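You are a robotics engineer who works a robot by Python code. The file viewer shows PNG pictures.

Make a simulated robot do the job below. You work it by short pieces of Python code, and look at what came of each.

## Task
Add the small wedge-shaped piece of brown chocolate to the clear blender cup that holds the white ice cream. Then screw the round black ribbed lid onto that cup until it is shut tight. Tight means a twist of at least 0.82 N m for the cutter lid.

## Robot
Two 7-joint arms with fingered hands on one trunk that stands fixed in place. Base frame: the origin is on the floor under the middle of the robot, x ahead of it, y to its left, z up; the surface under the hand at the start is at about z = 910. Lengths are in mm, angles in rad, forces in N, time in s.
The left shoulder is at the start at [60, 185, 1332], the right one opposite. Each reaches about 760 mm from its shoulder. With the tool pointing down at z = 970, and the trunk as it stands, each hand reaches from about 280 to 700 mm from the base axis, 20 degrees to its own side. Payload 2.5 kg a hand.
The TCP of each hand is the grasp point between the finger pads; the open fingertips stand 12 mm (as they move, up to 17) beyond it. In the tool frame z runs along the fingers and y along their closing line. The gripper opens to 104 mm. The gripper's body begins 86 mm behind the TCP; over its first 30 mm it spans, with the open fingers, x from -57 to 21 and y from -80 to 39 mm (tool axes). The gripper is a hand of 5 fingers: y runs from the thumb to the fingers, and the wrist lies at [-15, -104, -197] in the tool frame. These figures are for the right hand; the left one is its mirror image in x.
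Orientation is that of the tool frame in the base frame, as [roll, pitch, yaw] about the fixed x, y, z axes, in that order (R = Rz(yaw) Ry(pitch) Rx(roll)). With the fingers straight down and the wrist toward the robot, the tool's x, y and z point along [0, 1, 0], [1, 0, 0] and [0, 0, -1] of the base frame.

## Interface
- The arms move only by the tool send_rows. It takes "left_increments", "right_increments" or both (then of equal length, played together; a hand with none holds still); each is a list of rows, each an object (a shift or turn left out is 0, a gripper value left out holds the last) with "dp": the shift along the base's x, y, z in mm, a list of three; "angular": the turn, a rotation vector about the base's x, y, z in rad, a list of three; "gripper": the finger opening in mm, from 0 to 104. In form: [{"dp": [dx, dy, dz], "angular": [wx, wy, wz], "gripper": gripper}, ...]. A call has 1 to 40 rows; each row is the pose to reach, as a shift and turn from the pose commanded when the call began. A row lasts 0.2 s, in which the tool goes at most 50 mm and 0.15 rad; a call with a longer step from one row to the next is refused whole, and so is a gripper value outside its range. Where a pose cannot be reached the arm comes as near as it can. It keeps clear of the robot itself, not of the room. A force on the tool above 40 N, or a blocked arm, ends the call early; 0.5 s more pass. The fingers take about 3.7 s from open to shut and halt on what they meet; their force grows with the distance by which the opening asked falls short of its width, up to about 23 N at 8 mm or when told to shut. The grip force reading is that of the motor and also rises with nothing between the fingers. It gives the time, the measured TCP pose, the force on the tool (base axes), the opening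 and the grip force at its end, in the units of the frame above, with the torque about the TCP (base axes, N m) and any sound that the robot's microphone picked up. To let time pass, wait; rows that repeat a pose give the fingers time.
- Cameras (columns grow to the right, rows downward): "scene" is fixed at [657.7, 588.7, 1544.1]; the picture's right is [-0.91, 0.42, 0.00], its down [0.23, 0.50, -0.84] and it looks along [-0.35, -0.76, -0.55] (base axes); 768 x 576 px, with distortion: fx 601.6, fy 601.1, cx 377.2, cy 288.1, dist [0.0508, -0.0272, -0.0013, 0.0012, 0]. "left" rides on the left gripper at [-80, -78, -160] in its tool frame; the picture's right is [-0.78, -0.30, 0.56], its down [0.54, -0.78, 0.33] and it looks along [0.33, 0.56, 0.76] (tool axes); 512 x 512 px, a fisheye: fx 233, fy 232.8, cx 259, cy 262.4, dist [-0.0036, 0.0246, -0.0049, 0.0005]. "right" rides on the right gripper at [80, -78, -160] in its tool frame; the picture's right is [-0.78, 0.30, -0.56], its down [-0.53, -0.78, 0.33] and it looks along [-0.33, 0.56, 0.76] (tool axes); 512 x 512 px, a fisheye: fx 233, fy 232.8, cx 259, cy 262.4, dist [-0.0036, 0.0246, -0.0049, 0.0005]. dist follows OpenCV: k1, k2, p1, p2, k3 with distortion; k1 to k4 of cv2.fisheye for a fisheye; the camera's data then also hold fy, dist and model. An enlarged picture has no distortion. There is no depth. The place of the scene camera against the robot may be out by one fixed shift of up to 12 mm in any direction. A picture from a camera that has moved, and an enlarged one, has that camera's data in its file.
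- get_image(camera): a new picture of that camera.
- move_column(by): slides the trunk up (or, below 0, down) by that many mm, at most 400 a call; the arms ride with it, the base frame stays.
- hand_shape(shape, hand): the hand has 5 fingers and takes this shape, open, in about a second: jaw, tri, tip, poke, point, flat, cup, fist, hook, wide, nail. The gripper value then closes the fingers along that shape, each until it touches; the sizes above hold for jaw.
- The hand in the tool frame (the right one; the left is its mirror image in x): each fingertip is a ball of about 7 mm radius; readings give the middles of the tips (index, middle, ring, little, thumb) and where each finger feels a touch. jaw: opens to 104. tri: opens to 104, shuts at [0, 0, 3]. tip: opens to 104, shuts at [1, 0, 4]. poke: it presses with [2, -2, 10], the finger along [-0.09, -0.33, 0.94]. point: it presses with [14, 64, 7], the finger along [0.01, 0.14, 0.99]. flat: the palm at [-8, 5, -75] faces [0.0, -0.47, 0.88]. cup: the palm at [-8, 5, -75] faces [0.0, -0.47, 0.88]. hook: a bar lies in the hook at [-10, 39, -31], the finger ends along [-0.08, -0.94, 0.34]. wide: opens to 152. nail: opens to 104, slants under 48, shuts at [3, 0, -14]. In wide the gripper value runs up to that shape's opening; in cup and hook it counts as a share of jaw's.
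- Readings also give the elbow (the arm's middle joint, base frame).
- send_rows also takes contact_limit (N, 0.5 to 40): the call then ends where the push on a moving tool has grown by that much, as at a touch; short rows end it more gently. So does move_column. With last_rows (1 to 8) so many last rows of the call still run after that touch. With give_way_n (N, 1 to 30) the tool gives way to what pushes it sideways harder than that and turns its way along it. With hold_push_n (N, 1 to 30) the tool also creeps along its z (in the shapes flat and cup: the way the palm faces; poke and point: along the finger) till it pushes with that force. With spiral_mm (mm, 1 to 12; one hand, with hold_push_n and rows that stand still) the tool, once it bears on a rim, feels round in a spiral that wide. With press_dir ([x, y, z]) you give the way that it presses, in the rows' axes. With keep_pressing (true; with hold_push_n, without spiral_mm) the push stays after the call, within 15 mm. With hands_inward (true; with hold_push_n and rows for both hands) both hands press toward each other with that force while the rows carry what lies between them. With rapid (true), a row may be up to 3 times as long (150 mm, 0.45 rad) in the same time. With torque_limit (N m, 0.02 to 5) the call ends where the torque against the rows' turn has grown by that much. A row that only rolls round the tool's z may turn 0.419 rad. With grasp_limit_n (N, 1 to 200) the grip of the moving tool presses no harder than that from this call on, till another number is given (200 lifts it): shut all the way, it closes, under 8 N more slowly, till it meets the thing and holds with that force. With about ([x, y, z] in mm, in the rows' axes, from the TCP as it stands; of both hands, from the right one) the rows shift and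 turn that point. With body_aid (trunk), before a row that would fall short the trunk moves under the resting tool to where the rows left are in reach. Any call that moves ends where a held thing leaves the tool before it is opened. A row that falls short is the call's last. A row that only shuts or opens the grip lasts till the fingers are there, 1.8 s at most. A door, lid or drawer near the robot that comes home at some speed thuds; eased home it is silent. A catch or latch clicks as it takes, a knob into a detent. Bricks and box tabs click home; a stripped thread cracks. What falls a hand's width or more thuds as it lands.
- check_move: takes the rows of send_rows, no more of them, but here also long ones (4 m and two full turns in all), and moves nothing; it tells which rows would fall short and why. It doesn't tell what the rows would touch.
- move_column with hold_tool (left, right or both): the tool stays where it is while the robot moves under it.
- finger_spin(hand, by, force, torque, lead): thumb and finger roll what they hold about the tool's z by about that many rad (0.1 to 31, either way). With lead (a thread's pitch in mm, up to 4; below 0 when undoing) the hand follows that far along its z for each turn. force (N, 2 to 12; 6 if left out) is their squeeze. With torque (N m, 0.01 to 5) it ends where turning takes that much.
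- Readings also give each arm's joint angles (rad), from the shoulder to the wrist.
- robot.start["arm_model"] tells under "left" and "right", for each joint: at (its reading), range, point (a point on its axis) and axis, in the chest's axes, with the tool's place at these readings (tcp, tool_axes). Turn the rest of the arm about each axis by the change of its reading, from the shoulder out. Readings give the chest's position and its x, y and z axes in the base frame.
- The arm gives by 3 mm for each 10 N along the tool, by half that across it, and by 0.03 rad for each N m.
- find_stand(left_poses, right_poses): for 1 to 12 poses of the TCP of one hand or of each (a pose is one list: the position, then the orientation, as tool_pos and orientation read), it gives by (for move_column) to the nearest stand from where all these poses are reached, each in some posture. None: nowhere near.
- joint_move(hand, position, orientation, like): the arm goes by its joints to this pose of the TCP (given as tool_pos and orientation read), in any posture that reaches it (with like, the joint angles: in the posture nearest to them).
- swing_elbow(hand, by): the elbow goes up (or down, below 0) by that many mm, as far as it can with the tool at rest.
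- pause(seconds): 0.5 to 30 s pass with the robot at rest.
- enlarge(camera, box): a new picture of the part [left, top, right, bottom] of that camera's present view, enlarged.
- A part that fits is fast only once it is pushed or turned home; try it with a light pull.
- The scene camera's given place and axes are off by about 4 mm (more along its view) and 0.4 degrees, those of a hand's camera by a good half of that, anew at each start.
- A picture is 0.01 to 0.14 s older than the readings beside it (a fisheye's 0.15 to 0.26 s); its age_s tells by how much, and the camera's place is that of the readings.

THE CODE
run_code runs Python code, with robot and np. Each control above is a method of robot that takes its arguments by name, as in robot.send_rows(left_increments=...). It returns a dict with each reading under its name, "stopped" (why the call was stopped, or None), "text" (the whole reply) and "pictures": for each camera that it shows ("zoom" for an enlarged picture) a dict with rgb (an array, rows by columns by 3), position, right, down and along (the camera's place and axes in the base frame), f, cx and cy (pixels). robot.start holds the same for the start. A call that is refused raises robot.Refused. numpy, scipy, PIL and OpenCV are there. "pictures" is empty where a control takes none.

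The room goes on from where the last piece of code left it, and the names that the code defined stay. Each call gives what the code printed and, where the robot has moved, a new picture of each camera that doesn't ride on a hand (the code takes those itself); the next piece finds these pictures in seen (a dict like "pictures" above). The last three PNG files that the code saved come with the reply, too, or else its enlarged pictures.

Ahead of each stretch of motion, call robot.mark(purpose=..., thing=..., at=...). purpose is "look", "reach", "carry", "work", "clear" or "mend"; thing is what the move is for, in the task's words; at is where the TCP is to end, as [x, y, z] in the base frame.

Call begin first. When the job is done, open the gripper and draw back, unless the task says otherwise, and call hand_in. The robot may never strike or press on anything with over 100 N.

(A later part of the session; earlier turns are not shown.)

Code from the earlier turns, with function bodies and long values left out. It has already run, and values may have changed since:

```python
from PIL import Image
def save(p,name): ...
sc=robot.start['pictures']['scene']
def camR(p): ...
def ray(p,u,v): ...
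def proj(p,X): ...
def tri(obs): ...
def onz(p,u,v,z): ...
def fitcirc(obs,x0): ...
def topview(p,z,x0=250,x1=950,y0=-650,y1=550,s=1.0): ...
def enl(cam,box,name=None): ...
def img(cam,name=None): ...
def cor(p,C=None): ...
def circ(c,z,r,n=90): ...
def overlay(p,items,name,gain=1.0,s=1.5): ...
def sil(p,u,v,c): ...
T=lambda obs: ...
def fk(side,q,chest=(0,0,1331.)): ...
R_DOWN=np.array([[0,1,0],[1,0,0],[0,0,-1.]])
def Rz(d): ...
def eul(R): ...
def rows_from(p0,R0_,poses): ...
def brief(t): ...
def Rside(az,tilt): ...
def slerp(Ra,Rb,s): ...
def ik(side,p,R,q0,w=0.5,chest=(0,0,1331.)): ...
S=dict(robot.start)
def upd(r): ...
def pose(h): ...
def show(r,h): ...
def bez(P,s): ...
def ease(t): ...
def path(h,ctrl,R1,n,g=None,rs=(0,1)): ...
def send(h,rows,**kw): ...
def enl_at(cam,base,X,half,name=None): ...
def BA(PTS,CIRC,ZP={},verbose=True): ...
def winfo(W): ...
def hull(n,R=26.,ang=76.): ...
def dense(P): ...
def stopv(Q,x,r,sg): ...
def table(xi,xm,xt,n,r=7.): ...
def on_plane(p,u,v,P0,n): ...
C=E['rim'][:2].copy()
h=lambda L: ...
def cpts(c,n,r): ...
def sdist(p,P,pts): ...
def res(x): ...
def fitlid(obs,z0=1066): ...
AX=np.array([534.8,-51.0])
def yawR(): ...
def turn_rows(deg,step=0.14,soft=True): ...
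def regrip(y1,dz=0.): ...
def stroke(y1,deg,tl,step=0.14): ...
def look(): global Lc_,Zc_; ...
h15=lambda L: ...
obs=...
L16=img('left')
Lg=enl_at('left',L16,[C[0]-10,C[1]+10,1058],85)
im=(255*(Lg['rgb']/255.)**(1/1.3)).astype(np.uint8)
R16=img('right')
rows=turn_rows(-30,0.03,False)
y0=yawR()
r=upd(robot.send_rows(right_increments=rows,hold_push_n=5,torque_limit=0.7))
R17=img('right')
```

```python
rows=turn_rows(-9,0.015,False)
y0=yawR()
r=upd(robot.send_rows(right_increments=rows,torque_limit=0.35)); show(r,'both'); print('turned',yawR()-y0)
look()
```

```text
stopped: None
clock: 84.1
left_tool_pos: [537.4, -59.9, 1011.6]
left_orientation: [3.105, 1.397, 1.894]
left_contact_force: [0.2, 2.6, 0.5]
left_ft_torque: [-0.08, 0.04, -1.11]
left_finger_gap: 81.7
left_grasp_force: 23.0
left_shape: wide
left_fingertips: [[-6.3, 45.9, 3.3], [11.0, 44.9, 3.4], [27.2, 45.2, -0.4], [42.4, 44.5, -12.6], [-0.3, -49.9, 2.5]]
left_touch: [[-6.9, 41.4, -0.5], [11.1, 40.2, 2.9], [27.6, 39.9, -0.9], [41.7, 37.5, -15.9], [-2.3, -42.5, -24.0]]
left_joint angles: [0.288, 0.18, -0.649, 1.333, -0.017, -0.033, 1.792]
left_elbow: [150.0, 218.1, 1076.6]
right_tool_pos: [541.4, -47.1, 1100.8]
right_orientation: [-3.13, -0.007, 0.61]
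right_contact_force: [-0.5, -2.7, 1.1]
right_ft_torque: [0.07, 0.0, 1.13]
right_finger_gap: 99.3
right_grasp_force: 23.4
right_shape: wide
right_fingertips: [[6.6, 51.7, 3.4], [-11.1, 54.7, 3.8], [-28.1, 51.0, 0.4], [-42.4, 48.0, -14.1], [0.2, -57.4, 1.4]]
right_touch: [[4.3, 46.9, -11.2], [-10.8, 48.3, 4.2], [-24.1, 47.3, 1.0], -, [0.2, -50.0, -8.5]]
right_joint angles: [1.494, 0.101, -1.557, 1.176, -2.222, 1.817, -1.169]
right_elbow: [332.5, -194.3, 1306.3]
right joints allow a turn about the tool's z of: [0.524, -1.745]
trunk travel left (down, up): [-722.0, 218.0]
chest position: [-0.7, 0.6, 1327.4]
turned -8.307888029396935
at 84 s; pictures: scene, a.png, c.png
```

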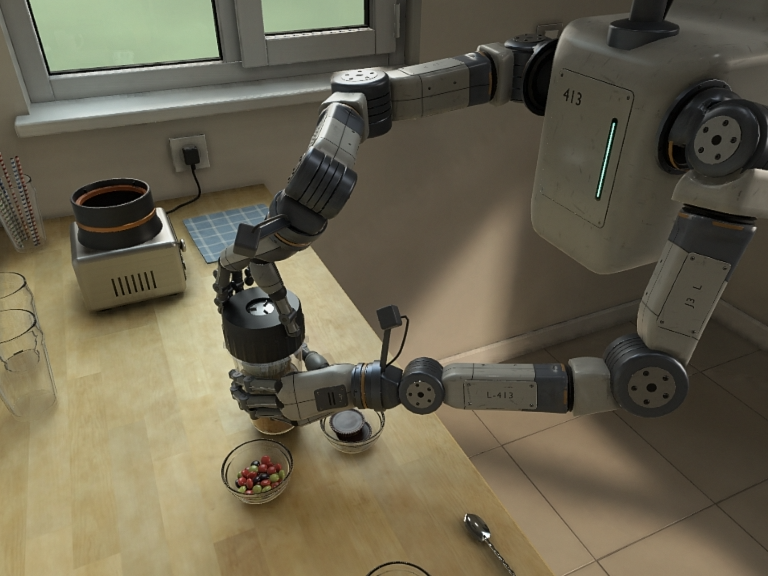

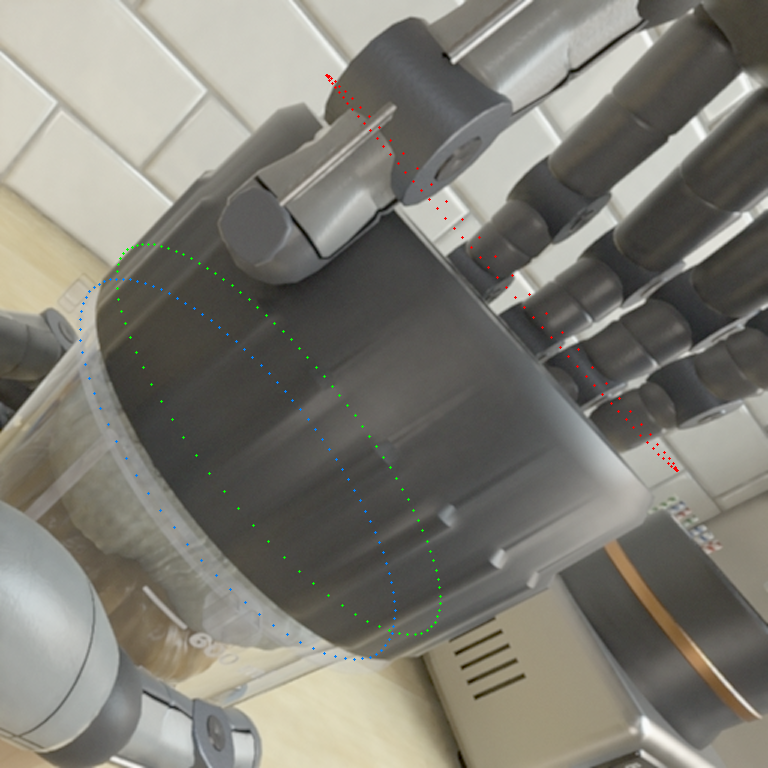

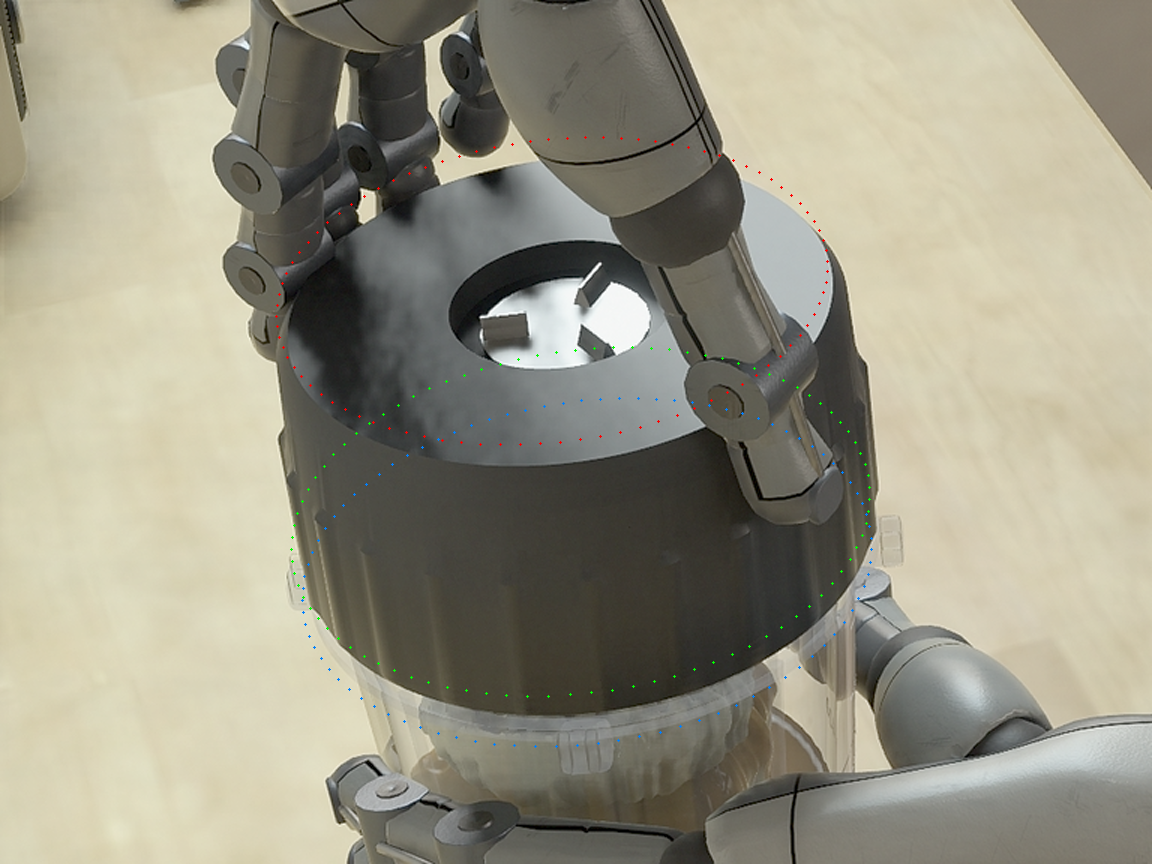

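```python
pR,RR=pose('right'); pL,RL=pose('left')
endR=np.array([490,-190,1230.]); endL=pL-150*RL[:,2]+[0,25,45]
rowsR=[dict(gripper=126.),dict()]+path('right',[pR+[0,0,70],pR+[0,-20,120],endR],Rz(-15)@R_DOWN,12,rs=(0.2,1))
rowsL=[dict(),dict(gripper=128.)]+path('left',[pL-70*RL[:,2],pL-125*RL[:,2],endL],None,12)
t=robot.check_move(left_increments=rowsL,right_increments=rowsR)['text']; print(brief(t))
if 'every row' in t:
    robot.mark(purpose='clear',thing='round black ribbed lid and clear blender cup',at=[float(v) for v in endR])
    r=upd(robot.send_rows(left_increments=rowsL,right_increments=rowsR)); show(r,'both')
    L20=img('left'); L20c=enl_at('left',L20,[C[0],C[1],1060],55); Z20=enl_at('scene',sc,[C[0],C[1],1070],60,'c.png')
    Image.fromarray((255*(L20c['rgb']/255.)**(1/1.3)).astype(np.uint8)).resize((1024,1024),Image.BICUBIC).save('a.png')
    R20=img('right'); R20c=enl_at('right',R20,[C[0],C[1],1050],60,'b.png')
```

```text
every row is in reach
stopped: None
clock: 89.2
left_tool_pos: [485.0, 103.5, 1082.9]
left_orientation: [3.113, 1.395, 1.932]
left_contact_force: [0.1, -0.6, -0.1]
left_ft_torque: [0.0, 0.0, 0.01]
left_finger_gap: 128.8
left_grasp_force: 0.1
left_shape: wide
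left_fingertips: [[-6.5, 71.4, -4.2], [11.0, 71.2, -3.1], [26.3, 71.1, -6.4], [43.1, 66.7, -26.4], [-0.3, -71.1, -4.9]]
left_joint angles: [0.056, 0.805, -0.494, 1.883, 0.234, -0.08, 1.953]
left_elbow: [90.2, 371.5, 1133.9]
right_tool_pos: [488.0, -189.1, 1230.0]
right_orientation: [3.135, 0.009, 1.27]
right_contact_force: [0.1, 0.3, -0.5]
right_ft_torque: [0.01, 0.02, 0.01]
right_finger_gap: 126.0
right_grasp_force: 0.0
right_shape: wide
right_fingertips: [[5.6, 70.2, -5.0], [-10.8, 70.2, -3.0], [-27.7, 70.3, -6.4], [-43.0, 64.9, -25.4], [0.3, -71.3, -3.7]]
right_joint angles: [1.817, 0.883, -1.506, 1.902, -1.972, 1.592, -1.868]
right_elbow: [241.5, -380.6, 1375.6]
left joints allow a turn about the tool's z of: [6.283, -3.316]
right joints allow a turn about the tool's z of: [1.92, -0.873]
trunk travel left (down, up): [-722.0, 218.0]
chest position: [-0.6, 0.5, 1327.0]
at 89 s; pictures: scene, c.png, a.png, b.png
```

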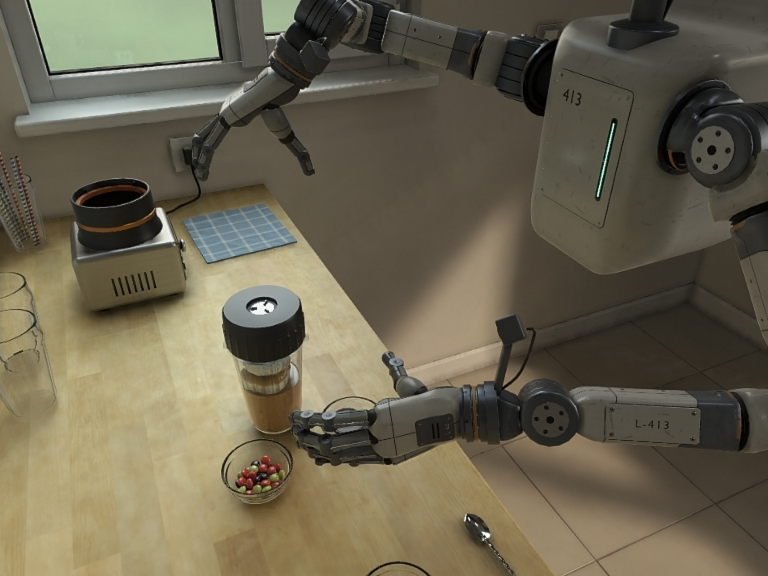

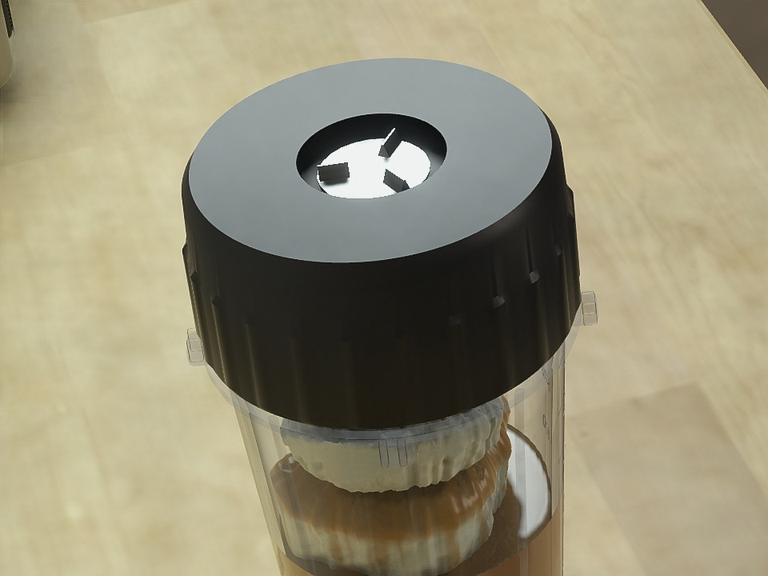

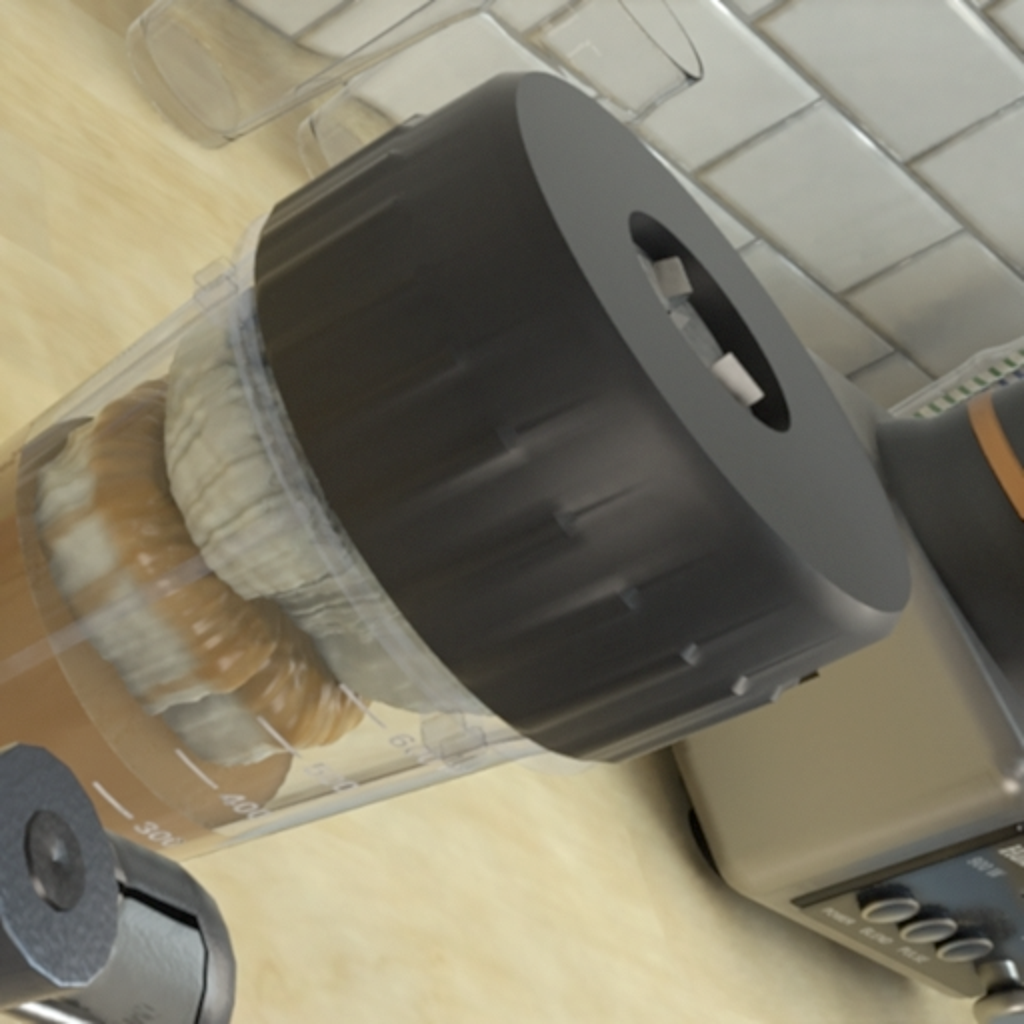

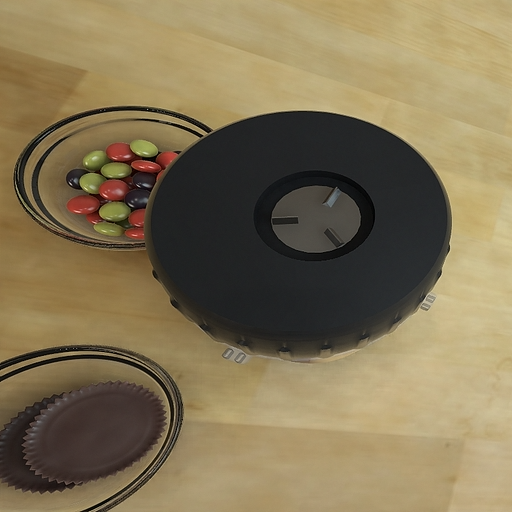

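```python
obs=[('top',Z20,[(189,178),(215,122),(300,73),(400,57.5),(500,80),(552,142),(520,200),(440,246),(330,262.5),(230,237)]),
('top',L20c,h([(516,100),(535,72),(620,124),(760,275),(880,480),(910,580),(885,612),(790,545),(650,382),(545,195)])),
('bot',Z20,[(250,402),(300,423),(360,430),(430,423),(490,402),(540,367)]),
('bot',L20c,h([(254,280),(272,370),(330,503),(400,610),(480,700),(560,753)])),
('top',R20c,[(220,128),(300,111.5),(390,132),(448,215),(150,220)])]
x=fitlid(obs,1061)
t1=T([(Z20,589,308),(R20c,235,355),(L20c,227,367)]); print(t1, 'cup turned',np.degrees(np.arctan2(*(t1[0][:2]-x[:2])[::-1]))%360-np.degrees(np.arctan2(-43.68+52.8,477.9-531.64)))
now=img('scene'); Image.fromarray(np.hstack([sc['rgb'][150:,:560],now['rgb'][150:,:560]])).save('a.png')
```

```text
bottom [ 532.46  -54.45 1060.37] tilt deg [0.04 0.2 ] [-1.8   1.57  1.37 -3.11 -0.29  1.31] 1.4371547500922144
(array([ 478.87,  -40.1 , 1053.15]), [0.9, 1.6, 0.9]) cup turned -5.361628227387882
at 89 s; pictures: a.png
```

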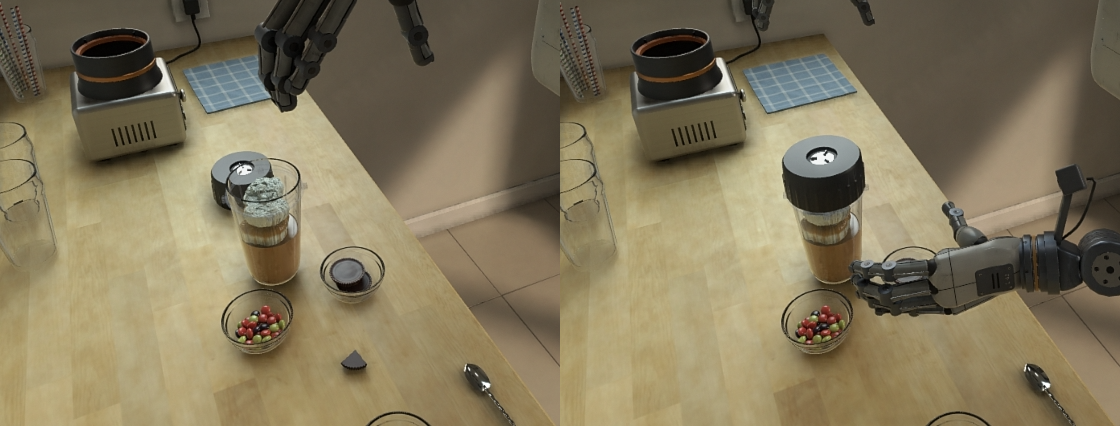

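Request:
hand_in()

```text
Handed in.
```

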